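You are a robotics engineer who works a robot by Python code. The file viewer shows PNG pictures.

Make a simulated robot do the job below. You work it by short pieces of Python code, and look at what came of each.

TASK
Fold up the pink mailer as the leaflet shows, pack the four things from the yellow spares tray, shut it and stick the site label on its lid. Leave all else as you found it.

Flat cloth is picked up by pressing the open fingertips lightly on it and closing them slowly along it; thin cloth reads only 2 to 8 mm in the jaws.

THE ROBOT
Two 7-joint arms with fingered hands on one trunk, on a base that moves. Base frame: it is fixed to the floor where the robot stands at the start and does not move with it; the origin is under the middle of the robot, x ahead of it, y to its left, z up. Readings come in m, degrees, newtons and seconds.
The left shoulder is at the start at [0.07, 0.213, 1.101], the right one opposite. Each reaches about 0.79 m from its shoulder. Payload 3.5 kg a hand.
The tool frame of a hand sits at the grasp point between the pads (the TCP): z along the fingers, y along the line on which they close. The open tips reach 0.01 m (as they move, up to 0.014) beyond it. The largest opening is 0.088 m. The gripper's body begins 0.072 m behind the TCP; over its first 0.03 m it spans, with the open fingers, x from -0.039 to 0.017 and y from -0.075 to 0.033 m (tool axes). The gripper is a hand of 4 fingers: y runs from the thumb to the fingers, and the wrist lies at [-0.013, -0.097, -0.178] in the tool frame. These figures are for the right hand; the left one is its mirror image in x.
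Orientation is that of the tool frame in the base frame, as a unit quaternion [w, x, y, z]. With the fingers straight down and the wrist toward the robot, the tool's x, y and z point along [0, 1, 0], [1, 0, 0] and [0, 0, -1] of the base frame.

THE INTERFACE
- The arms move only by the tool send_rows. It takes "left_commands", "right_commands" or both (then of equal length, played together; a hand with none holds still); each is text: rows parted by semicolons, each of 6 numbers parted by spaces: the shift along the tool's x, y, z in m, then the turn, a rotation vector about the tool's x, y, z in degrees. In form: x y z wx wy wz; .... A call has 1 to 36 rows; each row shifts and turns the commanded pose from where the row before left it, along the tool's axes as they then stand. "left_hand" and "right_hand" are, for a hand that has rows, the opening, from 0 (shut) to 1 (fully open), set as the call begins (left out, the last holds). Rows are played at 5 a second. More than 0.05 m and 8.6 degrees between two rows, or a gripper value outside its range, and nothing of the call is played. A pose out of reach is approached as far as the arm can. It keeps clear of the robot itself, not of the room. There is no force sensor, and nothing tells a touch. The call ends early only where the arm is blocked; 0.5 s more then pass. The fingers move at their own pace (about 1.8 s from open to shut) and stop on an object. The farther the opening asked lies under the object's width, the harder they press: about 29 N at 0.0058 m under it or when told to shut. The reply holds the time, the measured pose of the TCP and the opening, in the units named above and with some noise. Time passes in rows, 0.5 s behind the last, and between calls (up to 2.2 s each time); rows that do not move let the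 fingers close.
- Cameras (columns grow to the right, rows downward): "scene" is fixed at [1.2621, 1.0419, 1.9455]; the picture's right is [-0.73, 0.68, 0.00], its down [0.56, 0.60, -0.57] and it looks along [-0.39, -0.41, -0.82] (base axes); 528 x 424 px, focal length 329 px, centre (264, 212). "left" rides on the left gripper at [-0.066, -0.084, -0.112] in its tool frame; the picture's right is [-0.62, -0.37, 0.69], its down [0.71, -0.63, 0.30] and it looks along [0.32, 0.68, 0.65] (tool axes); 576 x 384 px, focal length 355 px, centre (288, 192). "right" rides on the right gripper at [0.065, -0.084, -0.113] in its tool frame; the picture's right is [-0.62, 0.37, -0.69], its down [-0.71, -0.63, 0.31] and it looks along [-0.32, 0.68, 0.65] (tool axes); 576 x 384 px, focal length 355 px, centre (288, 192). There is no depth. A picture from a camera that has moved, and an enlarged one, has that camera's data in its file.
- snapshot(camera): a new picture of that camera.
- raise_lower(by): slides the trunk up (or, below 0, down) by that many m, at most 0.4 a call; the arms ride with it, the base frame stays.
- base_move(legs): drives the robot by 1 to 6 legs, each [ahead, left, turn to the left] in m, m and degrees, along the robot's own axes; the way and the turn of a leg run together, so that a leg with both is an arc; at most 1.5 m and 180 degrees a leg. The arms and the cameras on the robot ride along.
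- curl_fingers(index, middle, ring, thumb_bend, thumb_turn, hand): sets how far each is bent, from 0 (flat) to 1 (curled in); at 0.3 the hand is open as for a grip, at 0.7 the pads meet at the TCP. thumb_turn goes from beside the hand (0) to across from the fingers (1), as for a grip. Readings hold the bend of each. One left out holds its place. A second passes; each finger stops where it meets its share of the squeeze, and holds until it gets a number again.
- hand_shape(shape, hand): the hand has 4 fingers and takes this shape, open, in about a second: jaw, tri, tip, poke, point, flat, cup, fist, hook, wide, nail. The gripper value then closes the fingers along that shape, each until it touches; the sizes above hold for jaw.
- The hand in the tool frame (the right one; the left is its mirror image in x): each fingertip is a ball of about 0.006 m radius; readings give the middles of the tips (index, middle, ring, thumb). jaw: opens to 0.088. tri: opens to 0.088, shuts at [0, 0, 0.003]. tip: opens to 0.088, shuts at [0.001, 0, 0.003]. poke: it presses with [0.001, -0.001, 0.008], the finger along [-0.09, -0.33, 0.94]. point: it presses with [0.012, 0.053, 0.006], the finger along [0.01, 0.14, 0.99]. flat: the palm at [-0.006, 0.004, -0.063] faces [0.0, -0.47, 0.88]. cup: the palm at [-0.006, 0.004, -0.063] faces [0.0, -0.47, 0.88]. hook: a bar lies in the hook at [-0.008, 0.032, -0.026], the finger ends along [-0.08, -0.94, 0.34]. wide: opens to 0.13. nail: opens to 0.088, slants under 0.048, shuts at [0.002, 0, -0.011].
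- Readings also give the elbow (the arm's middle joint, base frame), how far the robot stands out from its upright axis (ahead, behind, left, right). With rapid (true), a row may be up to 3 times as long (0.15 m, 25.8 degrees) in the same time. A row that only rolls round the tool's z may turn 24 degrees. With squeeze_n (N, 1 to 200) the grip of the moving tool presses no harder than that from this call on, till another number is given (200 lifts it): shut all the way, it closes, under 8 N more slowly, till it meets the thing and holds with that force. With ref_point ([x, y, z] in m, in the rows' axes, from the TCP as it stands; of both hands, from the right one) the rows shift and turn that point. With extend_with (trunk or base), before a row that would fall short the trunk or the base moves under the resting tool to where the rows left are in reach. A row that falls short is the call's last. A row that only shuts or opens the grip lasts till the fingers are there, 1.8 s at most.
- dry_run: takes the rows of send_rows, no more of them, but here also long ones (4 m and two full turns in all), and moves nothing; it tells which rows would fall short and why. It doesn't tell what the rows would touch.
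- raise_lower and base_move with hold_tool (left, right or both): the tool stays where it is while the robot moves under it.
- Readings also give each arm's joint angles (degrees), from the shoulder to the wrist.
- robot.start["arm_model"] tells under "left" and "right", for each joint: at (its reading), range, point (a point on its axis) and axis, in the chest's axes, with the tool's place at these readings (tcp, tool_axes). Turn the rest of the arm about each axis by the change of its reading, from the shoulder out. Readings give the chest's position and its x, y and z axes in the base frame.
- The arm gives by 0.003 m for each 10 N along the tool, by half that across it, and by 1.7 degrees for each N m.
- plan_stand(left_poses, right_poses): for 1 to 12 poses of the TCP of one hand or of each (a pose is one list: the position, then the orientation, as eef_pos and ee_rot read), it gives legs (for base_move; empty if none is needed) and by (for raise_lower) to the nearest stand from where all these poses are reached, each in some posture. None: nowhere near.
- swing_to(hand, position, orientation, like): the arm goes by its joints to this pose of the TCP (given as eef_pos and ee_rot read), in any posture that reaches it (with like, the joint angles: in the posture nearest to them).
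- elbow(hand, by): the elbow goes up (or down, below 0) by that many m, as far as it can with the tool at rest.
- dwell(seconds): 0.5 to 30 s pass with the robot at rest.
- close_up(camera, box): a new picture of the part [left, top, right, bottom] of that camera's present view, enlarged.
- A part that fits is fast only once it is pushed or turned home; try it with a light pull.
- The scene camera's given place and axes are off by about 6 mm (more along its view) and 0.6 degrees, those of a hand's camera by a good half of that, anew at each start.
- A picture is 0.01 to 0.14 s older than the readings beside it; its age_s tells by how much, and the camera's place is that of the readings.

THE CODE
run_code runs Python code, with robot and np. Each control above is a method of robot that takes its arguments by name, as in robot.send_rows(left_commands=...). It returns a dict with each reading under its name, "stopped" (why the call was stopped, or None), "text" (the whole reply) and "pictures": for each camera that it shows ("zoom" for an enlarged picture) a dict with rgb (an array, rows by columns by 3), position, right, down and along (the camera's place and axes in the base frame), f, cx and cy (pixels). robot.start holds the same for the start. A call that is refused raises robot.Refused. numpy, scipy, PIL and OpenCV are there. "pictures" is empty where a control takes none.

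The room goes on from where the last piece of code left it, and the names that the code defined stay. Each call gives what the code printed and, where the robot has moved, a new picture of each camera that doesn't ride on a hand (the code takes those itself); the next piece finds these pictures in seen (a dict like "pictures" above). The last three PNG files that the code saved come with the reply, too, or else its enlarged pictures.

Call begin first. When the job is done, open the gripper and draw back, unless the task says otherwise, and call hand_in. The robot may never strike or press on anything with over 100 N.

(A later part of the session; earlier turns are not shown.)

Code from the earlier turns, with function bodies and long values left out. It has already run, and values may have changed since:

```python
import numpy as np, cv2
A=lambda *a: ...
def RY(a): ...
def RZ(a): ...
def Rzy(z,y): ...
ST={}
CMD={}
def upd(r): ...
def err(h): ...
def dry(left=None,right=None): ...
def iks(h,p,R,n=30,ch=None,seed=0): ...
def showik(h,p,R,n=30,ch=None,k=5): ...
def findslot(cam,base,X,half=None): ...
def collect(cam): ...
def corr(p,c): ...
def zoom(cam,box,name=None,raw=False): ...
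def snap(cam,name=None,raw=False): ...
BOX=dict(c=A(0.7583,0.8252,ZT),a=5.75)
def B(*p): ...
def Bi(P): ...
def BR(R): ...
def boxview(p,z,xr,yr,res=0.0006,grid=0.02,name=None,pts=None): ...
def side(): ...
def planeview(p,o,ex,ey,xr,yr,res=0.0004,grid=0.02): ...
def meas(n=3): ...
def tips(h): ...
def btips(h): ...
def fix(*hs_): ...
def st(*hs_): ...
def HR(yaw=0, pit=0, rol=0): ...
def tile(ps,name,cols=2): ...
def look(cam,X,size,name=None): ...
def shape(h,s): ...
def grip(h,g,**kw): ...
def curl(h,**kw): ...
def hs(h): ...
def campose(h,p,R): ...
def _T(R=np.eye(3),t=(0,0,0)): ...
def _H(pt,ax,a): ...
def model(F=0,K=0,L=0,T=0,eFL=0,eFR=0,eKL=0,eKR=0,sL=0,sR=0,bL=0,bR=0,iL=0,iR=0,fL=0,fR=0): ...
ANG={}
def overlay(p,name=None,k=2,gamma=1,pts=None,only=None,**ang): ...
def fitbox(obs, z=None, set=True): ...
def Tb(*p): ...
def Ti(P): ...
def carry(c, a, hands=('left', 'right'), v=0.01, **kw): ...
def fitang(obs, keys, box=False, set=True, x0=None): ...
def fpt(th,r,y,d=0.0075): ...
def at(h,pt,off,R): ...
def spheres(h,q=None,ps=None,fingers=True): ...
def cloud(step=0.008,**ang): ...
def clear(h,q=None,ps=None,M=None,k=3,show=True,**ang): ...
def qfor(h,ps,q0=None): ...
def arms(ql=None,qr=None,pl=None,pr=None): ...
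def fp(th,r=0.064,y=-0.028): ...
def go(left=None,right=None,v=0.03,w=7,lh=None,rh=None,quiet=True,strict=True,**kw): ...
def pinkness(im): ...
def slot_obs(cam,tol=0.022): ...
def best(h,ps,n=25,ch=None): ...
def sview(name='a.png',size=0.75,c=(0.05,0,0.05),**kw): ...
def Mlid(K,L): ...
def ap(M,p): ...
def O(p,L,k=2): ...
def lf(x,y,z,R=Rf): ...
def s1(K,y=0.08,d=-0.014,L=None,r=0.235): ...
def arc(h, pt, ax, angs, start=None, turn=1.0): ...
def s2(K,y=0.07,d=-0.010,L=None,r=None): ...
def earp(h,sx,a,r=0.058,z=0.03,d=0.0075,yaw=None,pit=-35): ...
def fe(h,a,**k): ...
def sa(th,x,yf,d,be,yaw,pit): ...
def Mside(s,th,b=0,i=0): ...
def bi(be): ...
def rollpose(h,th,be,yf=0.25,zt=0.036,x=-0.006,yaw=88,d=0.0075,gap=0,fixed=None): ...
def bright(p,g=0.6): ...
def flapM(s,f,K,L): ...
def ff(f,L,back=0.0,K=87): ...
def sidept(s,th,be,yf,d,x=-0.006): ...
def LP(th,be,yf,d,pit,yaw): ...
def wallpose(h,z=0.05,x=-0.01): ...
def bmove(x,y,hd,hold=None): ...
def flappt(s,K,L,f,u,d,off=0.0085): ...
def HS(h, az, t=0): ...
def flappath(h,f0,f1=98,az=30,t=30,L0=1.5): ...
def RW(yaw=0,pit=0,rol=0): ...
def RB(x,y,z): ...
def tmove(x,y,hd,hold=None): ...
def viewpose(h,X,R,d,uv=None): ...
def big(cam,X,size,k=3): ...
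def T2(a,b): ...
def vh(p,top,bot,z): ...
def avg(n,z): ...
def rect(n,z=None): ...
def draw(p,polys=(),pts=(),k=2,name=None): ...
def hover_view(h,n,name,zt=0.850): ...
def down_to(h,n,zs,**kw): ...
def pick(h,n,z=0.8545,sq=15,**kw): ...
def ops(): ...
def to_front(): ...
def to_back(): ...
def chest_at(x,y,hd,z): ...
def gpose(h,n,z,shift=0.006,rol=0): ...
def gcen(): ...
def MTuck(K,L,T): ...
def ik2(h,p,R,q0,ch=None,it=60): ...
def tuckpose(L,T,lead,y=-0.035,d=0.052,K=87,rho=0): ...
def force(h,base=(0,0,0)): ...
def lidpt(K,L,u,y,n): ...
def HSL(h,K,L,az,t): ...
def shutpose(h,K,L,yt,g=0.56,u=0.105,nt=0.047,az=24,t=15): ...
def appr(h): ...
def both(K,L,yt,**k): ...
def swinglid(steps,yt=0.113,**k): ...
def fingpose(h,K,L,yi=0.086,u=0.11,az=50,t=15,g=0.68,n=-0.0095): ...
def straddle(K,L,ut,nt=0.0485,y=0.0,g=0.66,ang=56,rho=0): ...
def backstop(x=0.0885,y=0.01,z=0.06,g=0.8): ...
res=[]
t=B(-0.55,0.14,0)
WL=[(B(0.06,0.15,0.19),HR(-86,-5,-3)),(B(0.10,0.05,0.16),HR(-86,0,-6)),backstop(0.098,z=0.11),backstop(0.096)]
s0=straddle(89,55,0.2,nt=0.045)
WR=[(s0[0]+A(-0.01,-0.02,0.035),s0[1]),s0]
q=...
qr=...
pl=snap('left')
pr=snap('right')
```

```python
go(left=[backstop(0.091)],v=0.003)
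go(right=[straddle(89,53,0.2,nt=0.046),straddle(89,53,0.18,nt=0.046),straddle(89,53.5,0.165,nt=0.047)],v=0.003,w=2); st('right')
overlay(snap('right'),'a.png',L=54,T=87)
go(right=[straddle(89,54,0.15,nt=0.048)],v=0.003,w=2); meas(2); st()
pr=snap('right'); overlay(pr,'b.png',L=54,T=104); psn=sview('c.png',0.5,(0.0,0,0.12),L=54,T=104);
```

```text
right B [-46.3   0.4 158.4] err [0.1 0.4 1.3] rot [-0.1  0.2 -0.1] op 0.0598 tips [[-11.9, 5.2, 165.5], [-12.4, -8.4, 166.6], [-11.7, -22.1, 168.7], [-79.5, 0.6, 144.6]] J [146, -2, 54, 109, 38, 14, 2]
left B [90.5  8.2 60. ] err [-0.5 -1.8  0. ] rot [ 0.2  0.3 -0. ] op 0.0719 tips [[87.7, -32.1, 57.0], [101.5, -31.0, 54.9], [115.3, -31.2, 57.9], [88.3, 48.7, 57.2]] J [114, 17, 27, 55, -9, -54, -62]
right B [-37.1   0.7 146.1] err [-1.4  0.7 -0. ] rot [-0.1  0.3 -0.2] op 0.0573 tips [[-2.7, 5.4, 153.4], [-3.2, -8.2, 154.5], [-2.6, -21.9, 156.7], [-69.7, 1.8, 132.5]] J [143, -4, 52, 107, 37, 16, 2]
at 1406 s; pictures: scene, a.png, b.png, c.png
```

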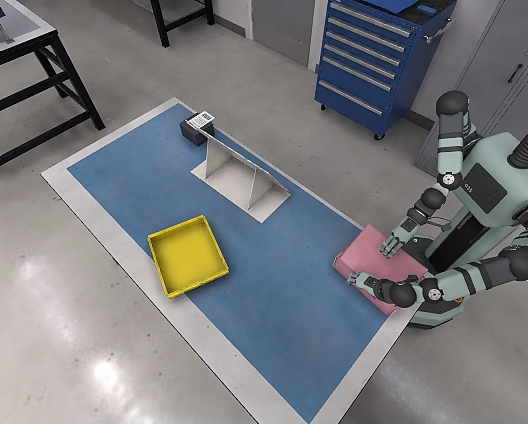

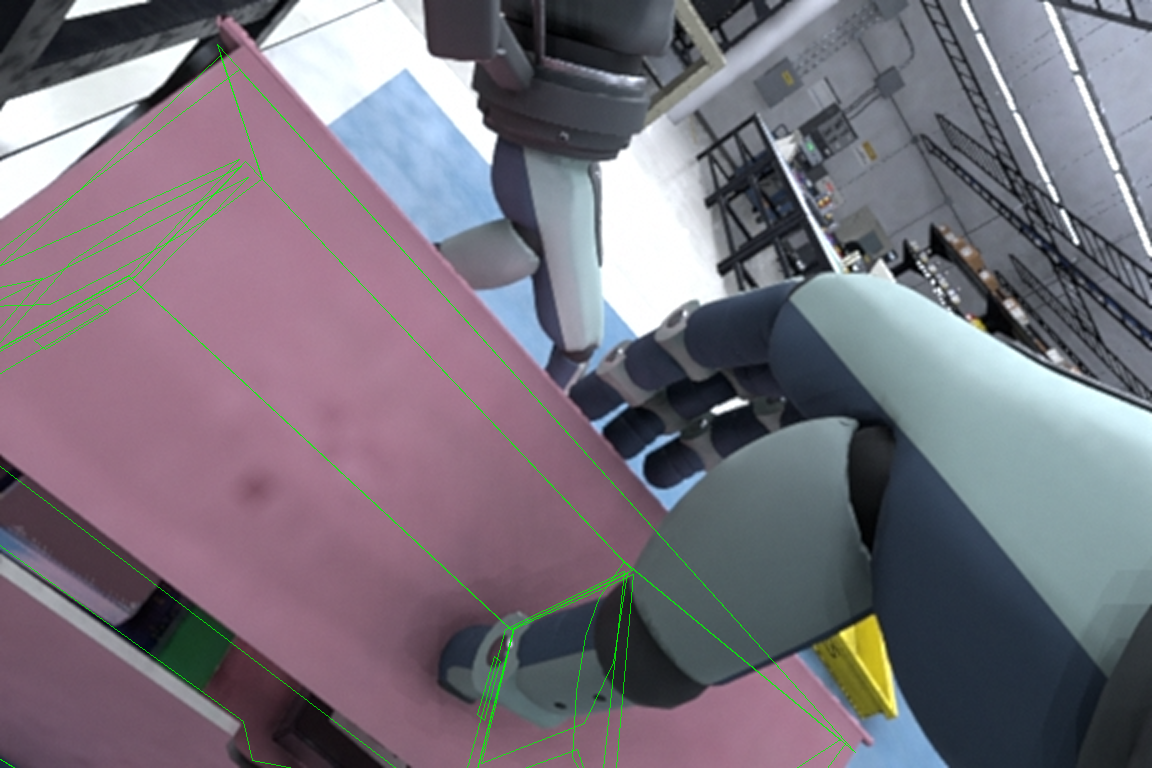

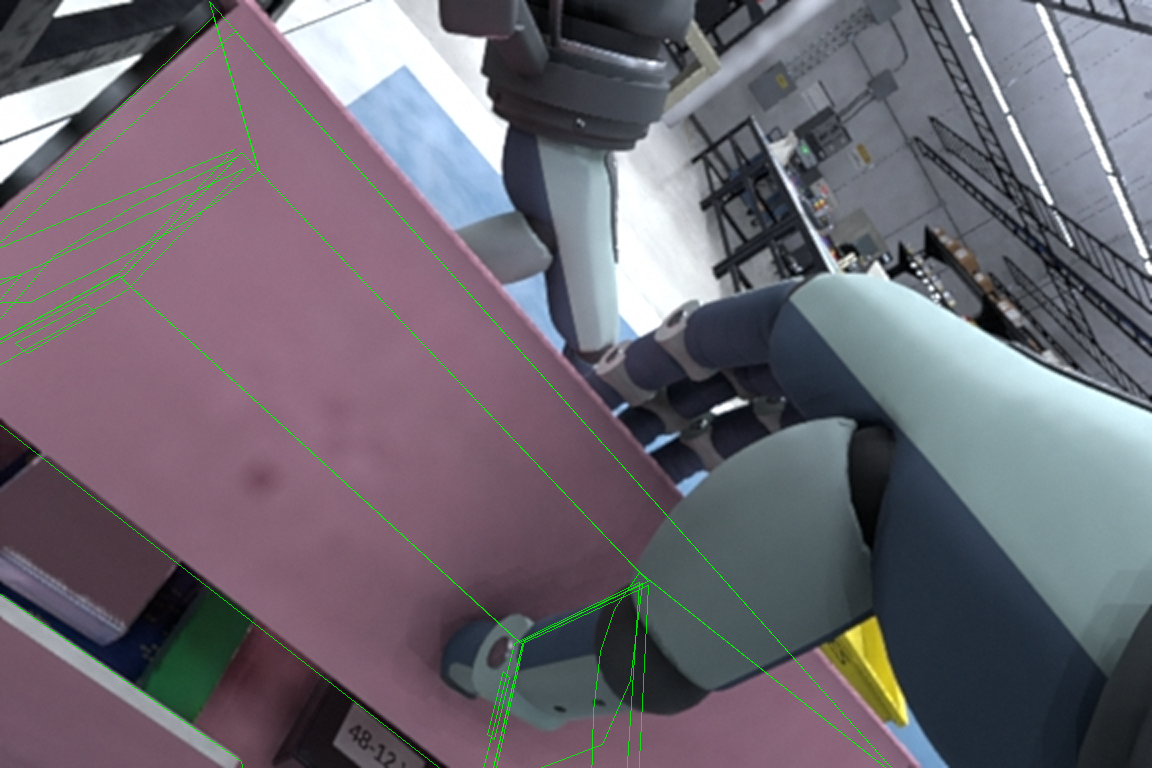

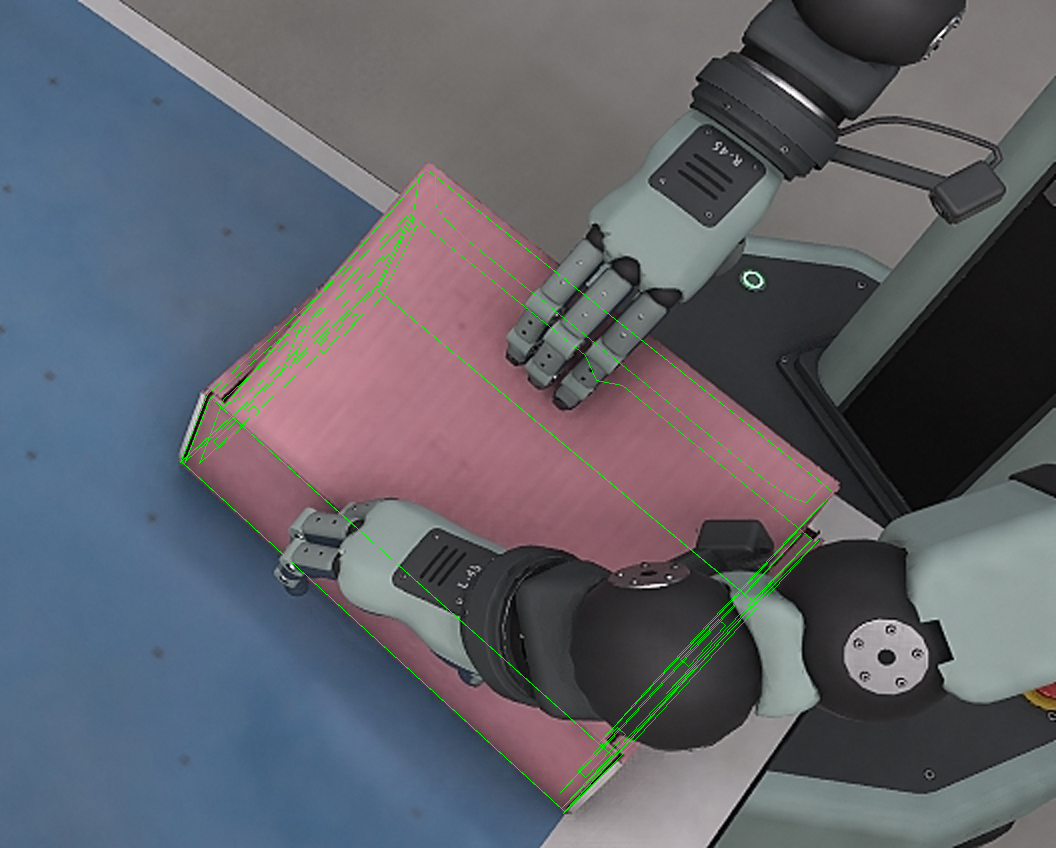

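```python
go(right=[straddle(89,L,0.1485,nt=0.0485) for L in(56,59,62)],v=0.003,w=2); meas(2); st()
pr=snap('right'); overlay(pr,'b.png',L=61,T=105); look('right',B(-0.075,0.06,0.08),0.12,'a.png');
```

```text
left B [90.8  8.4 59.9] err [-0.2 -1.6 -0.1] rot [ 0.1  0.3 -0.2] op 0.0704 tips [[88.0, -32.4, 57.2], [101.7, -31.4, 54.6], [115.5, -31.0, 57.9], [87.6, 50.3, 58.1]] J [114, 17, 27, 55, -9, -54, -62]
right B [-43.   -1.2 129. ] err [-0.3 -1.2  0.8] rot [ 0.1  0.2 -0.2] op 0.0587 tips [[-10.0, 3.4, 141.0], [-10.7, -10.2, 142.0], [-10.4, -23.9, 144.2], [-73.8, -0.9, 110.2]] J [141, -5, 51, 114, 39, 32, 8]
at 1410 s; pictures: scene, b.png, a.png
```

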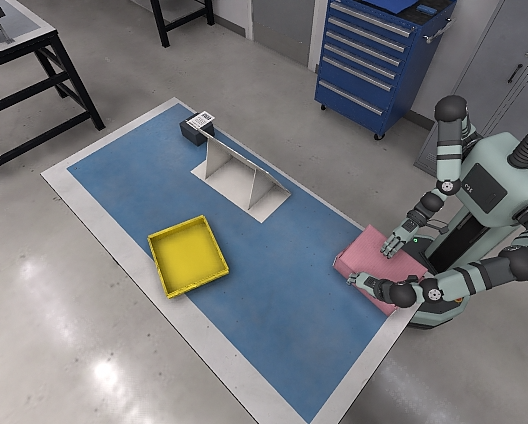

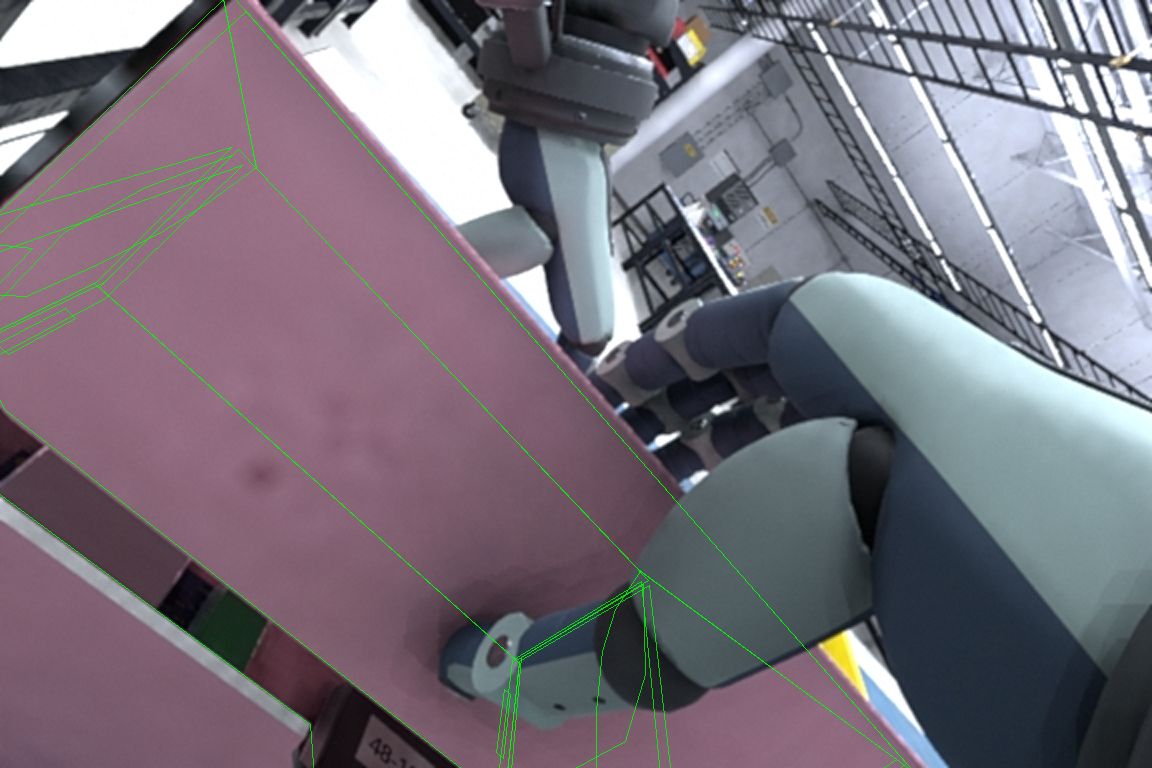

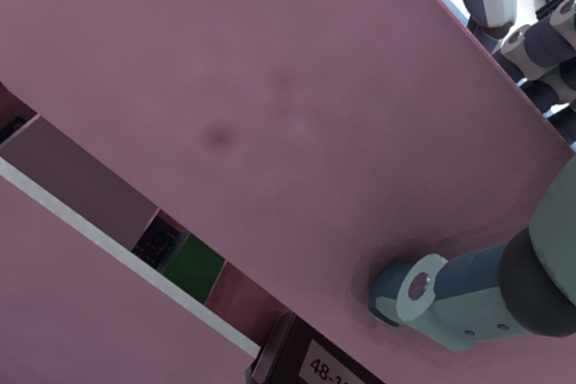

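```python
go(right=[straddle(89,L,0.149,nt=0.0485) for L in(64,66.5,69)],v=0.003,w=2); meas(2); st()
pr=snap('right'); overlay(pr,'b.png',L=68,T=104.5); look('right',B(-0.075,0.06,0.08),0.12,'a.png');
```

```text
left B [90.8  8.3 60. ] err [-0.2 -1.7  0. ] rot [ 0.3  0.3 -0.2] op 0.0714 tips [[88.0, -32.5, 57.2], [101.6, -31.4, 54.6], [115.5, -31.1, 57.9], [87.5, 50.2, 57.1]] J [114, 17, 27, 55, -9, -54, -62]
right B [-49.1   0.6 113.3] err [-0.8  0.6  0.3] rot [-0.2  0.1 -0.2] op 0.0571 tips [[-17.8, 5.3, 129.4], [-18.6, -8.3, 130.3], [-18.6, -22.0, 132.6], [-77.2, -0.1, 91.5]] J [139, -10, 50, 118, 45, 45, 17]
at 1412 s; pictures: scene, b.png, a.png
```

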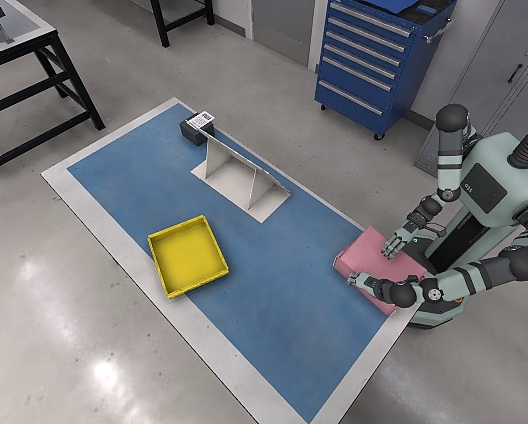

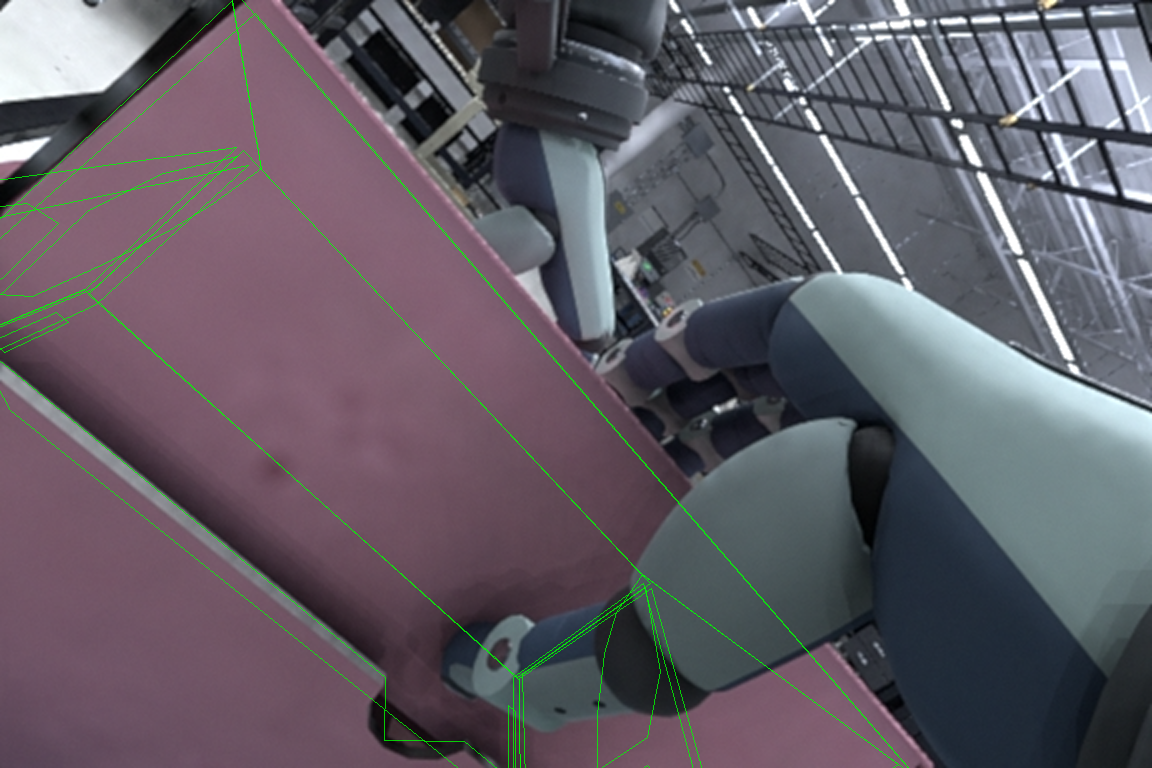

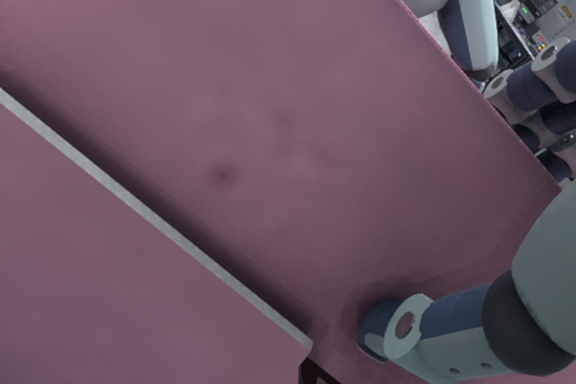

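```python
def presspose(K,L,pit,u=0.11,y=0.0,g=0.66,n=-0.0095):
    return at('right',lidpt(K,L,u,y,n),(0,0.006+g*0.043,0.003),HR(0,pit))
print(Bi(CMD['right'][0]),Bi(presspose(89,69,-34)[0]))
go(right=[presspose(89,69,-28),presspose(89,69.5,-20),presspose(89,71,-12)],v=0.003,w=2.5); st('right')
overlay(snap('right'),'a.png',L=70,T=100)
go(right=[presspose(89,75,-10),presspose(89,79,-8),presspose(89,83,-6)],v=0.003,w=2.5); meas(2); st()
pr=snap('right'); overlay(pr,'b.png',L=82,T=92); psn=sview('c.png',0.45,(0.0,0,0.08),L=82,T=92);
```

```text
[-0.0482  0.      0.113 ] [-0.048   0.      0.1132]
right B [-52.   -0.4 123.5] err [ 1.8 -0.4  1.2] rot [-0.  -0.2 -0.1] op 0.0608 tips [[-17.0, 5.2, 128.1], [-17.4, -9.3, 128.0], [-18.0, -23.5, 131.0], [-86.4, -0.6, 113.4]] J [142, -3, 53, 108, 38, 11, 1]
left B [90.8  8.4 59.9] err [-0.2 -1.6 -0.1] rot [ 0.1  0.4 -0. ] op 0.0725 tips [[88.0, -32.4, 57.1], [101.7, -31.3, 54.5], [115.6, -31.0, 57.8], [87.4, 50.1, 58.3]] J [114, 17, 27, 55, -9, -54, -62]
right B [-60.4   0.4 105.4] err [1.3 0.4 1.3] rot [-0.3 -0.2 -0.2] op 0.0598 tips [[-25.0, 6.0, 106.2], [-26.6, -8.6, 106.5], [-25.8, -22.7, 109.3], [-95.6, 0.2, 98.9]] J [140, -4, 52, 106, 38, 5, 0]
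at 1418 s; pictures: scene, a.png, b.png, c.png
```

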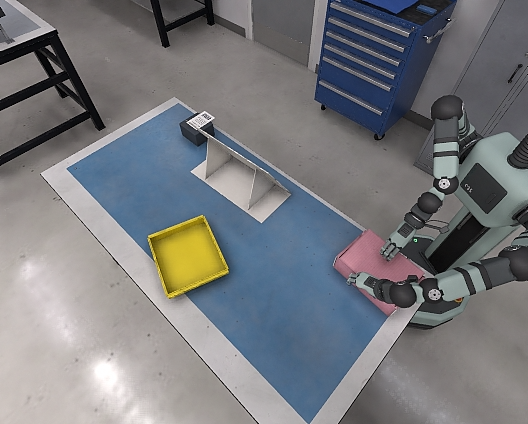

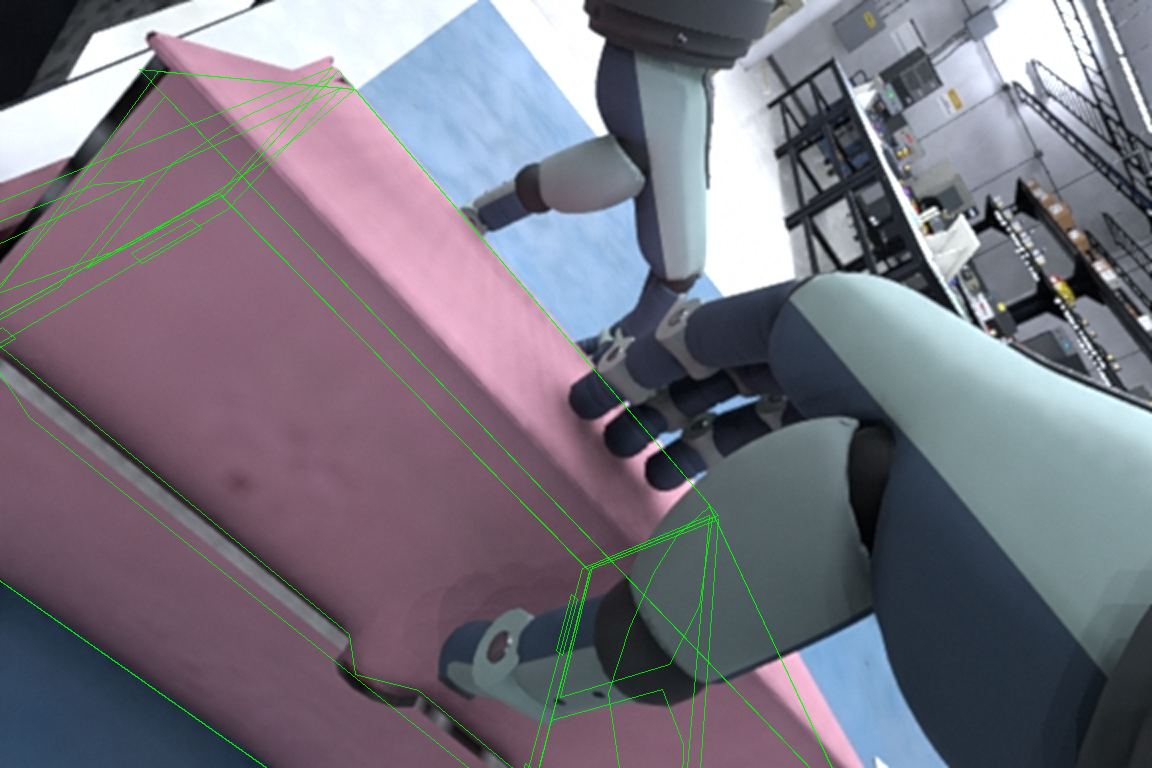

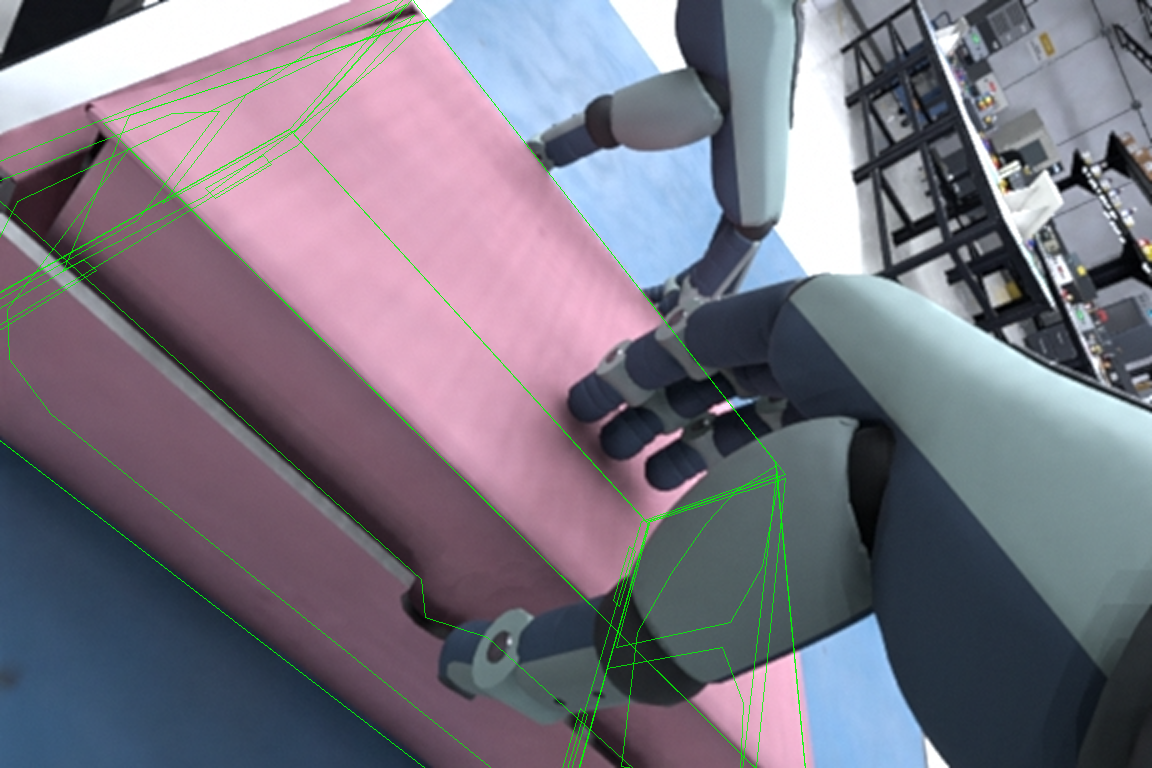

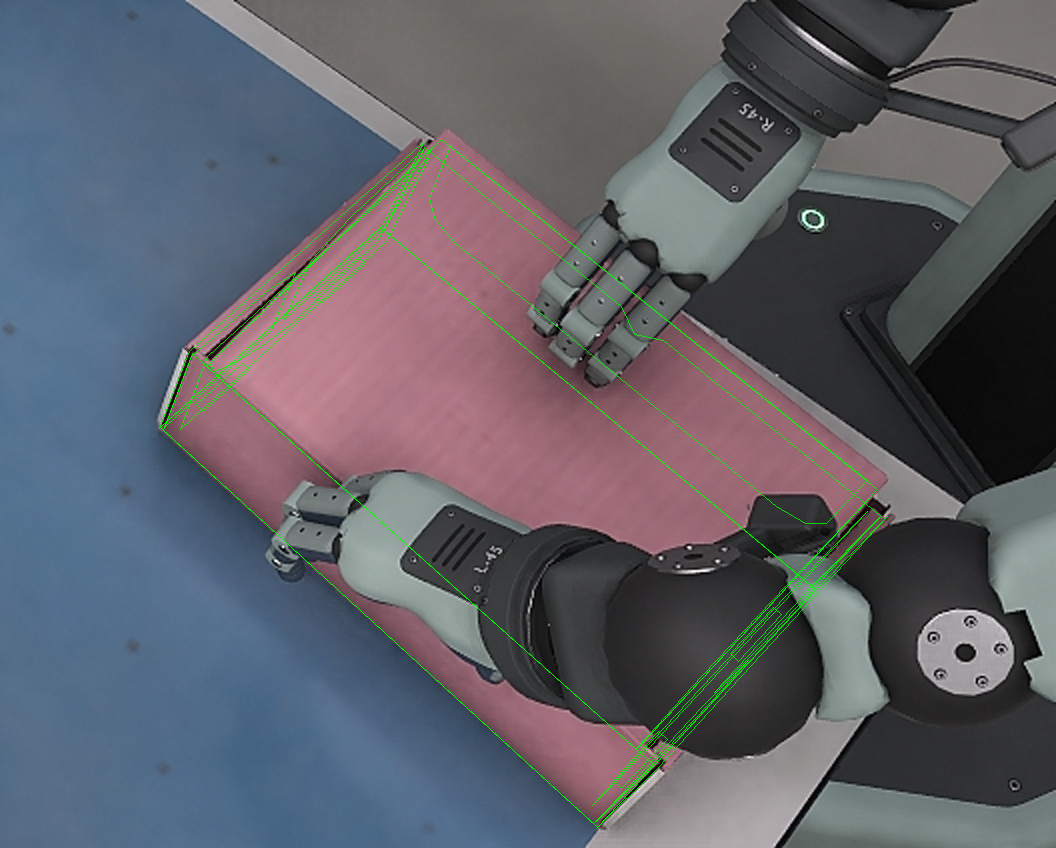

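```python
for L in(86,89,91,92.5,94):
    go(right=[presspose(89,L,-4)],v=0.002,w=2); meas(1); e=err('right')[0]; print(L,np.round(e*1000,1),btips('right')[:3,2])
    if e[2]>0.0048: break
overlay(snap('right'),'a.png',L=91,T=89)
go(right=[presspose(89,88,-4),presspose(89,78,-4)],v=0.002,w=2); upd(robot.dwell(seconds=2))
pr=snap('right'); overlay(pr,'b.png',L=91,T=89); psn=sview('c.png',0.45,(0.0,0,0.08),L=91,T=89);
```

```text
86 [ 0.8 -0.3  0.7] [100.  100.4 103.1]
89 [ 1.7  0.7 -0.2] [93.4 93.3 96.5]
91 [1.1 0.9 0.5] [90.3 90.6 93.4]
92.5 [ 1.1  0.3 -1.4] [85.4 85.2 88.5]
94 [ 0.4 -0.2 -0. ] [83.9 83.  87. ]
at 1431 s; pictures: scene, a.png, b.png, c.png
```

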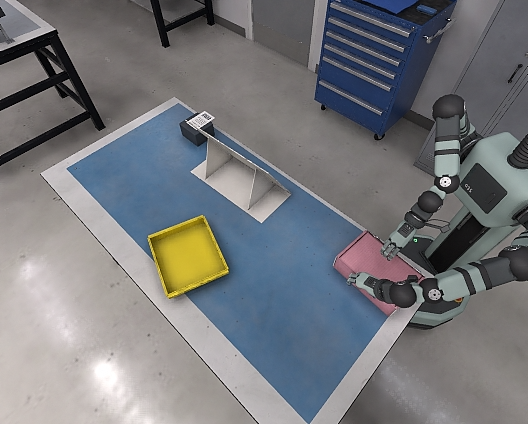

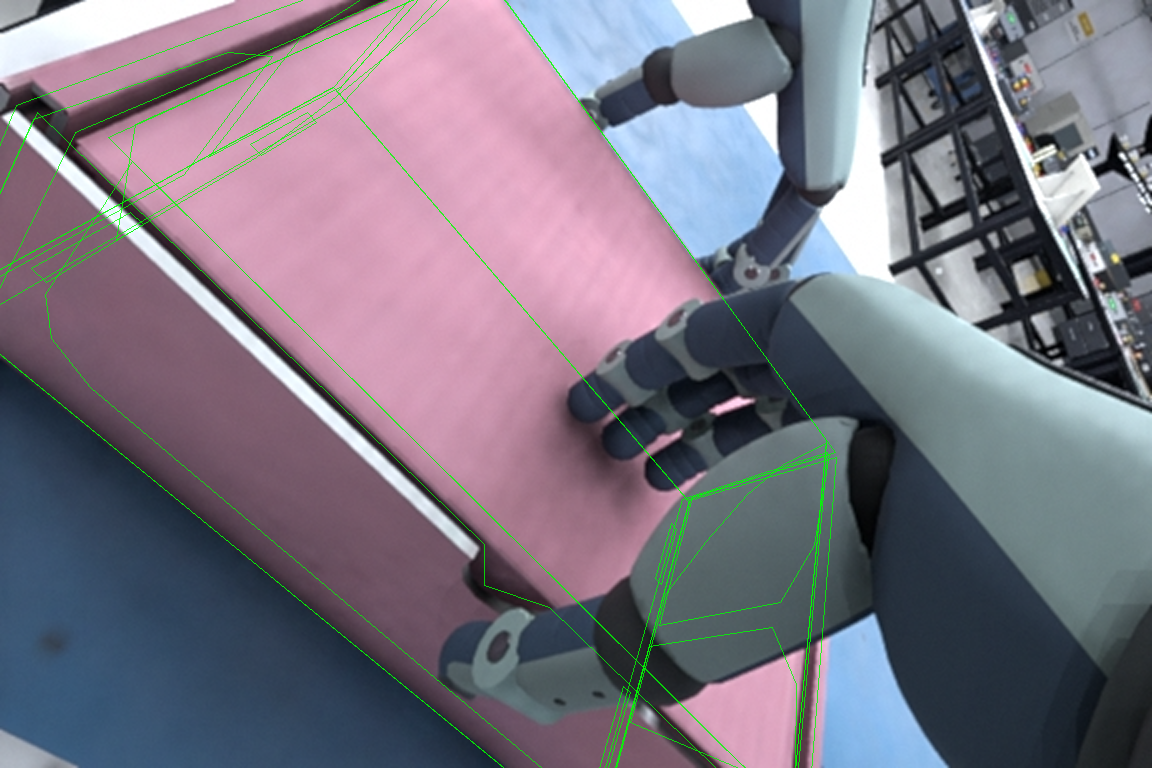

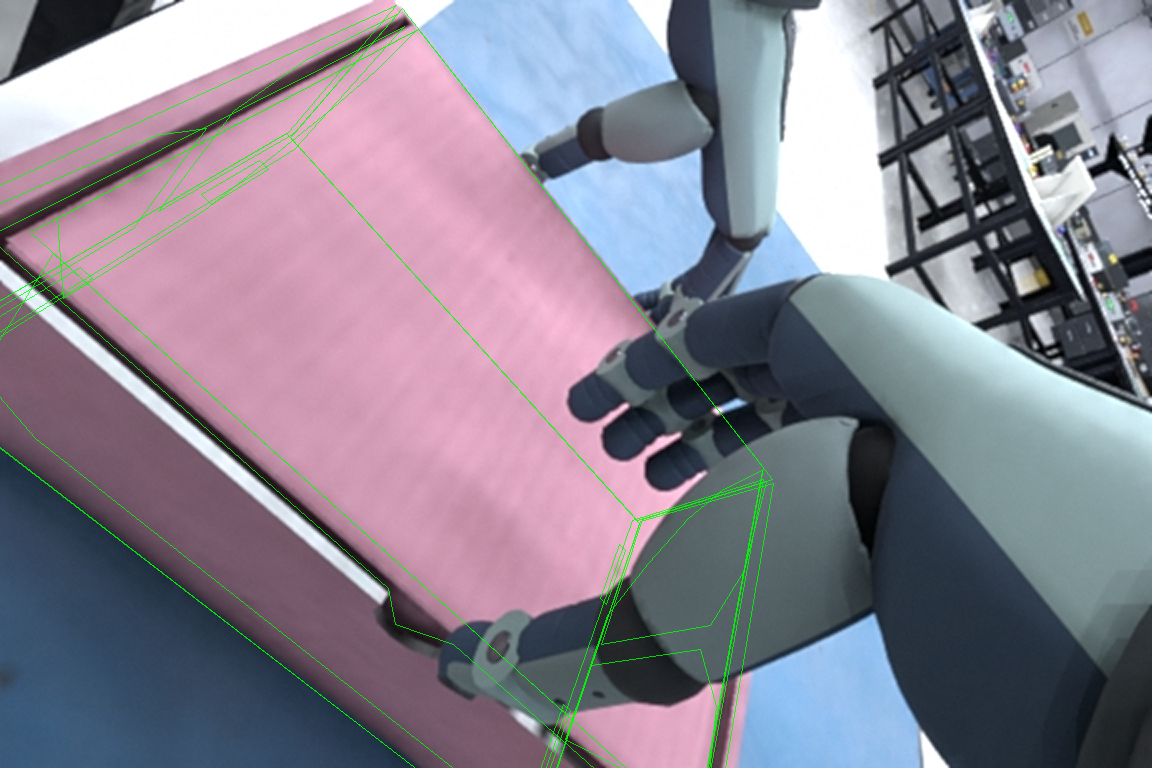

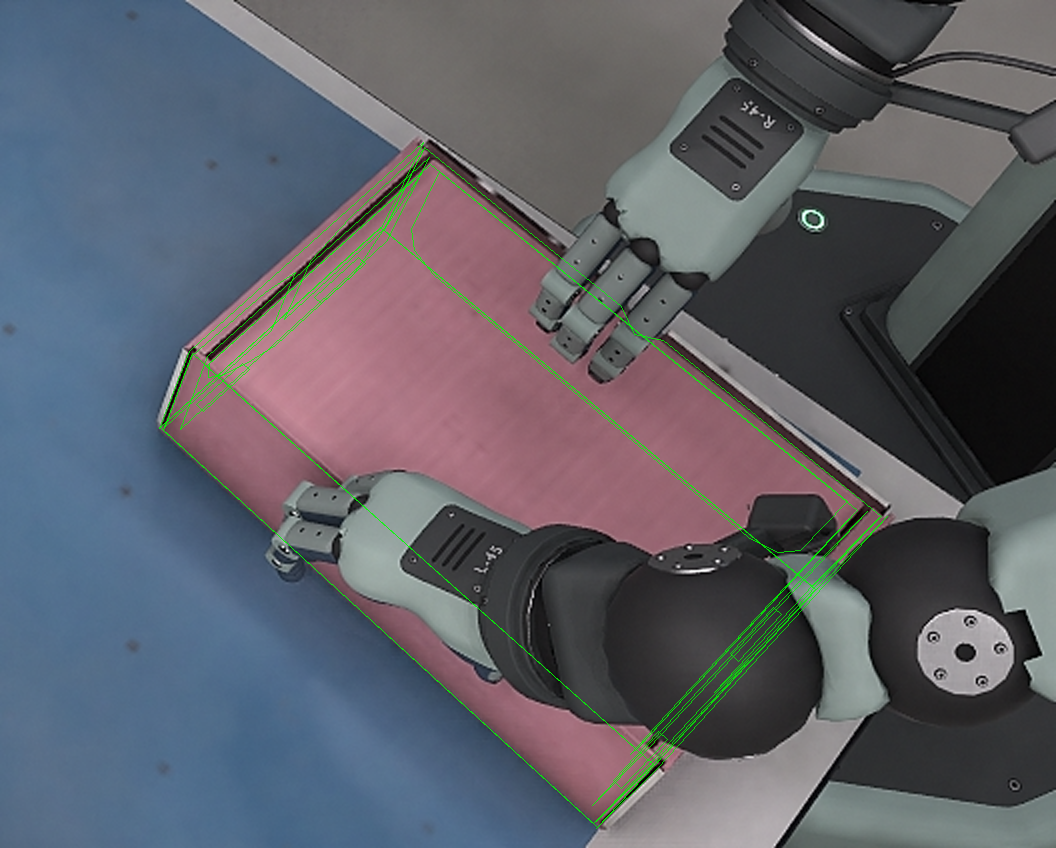

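```python
go(left=[backstop(0.102),backstop(0.104,z=0.13),(B(0.03,0.2,0.17),HR(-70,-5))],right=[(B(-0.07,0,0.15),HR(0,-4)),(B(-0.07,-0.05,0.16),HR(10,0)),(B(-0.05,-0.14,0.17),HR(40,0))],v=0.015,w=5); meas(2); st()
ANG.update(L=93,T=87)
pl=snap('left'); overlay(pl,'a.png'); pr=snap('right'); overlay(pr,'b.png'); psn=sview('c.png',0.4,(0.0,0,0.06));
```

```text
left B [ 28.2 198.1 171.1] err [-1.8 -1.9  1.1] rot [-0.1  0.4  0.1] op 0.0736 tips [[37.3, 158.1, 171.4], [50.3, 162.9, 170.2], [63.0, 167.4, 175.0], [13.8, 237.5, 165.0]] J [162, 42, 4, 100, 3, -40, -69]
right B [ -50.2 -140.2  168.9] err [-0.2 -0.2 -1.1] rot [-0.2  0.4 -0.3] op 0.06 tips [[-26.7, -113.4, 165.8], [-17.2, -125.5, 165.2], [-8.6, -135.7, 168.8], [-77.5, -163.3, 166.6]] J [138, 19, 40, 87, 15, -36, -59]
at 1437 s; pictures: scene, a.png, b.png, c.png
```

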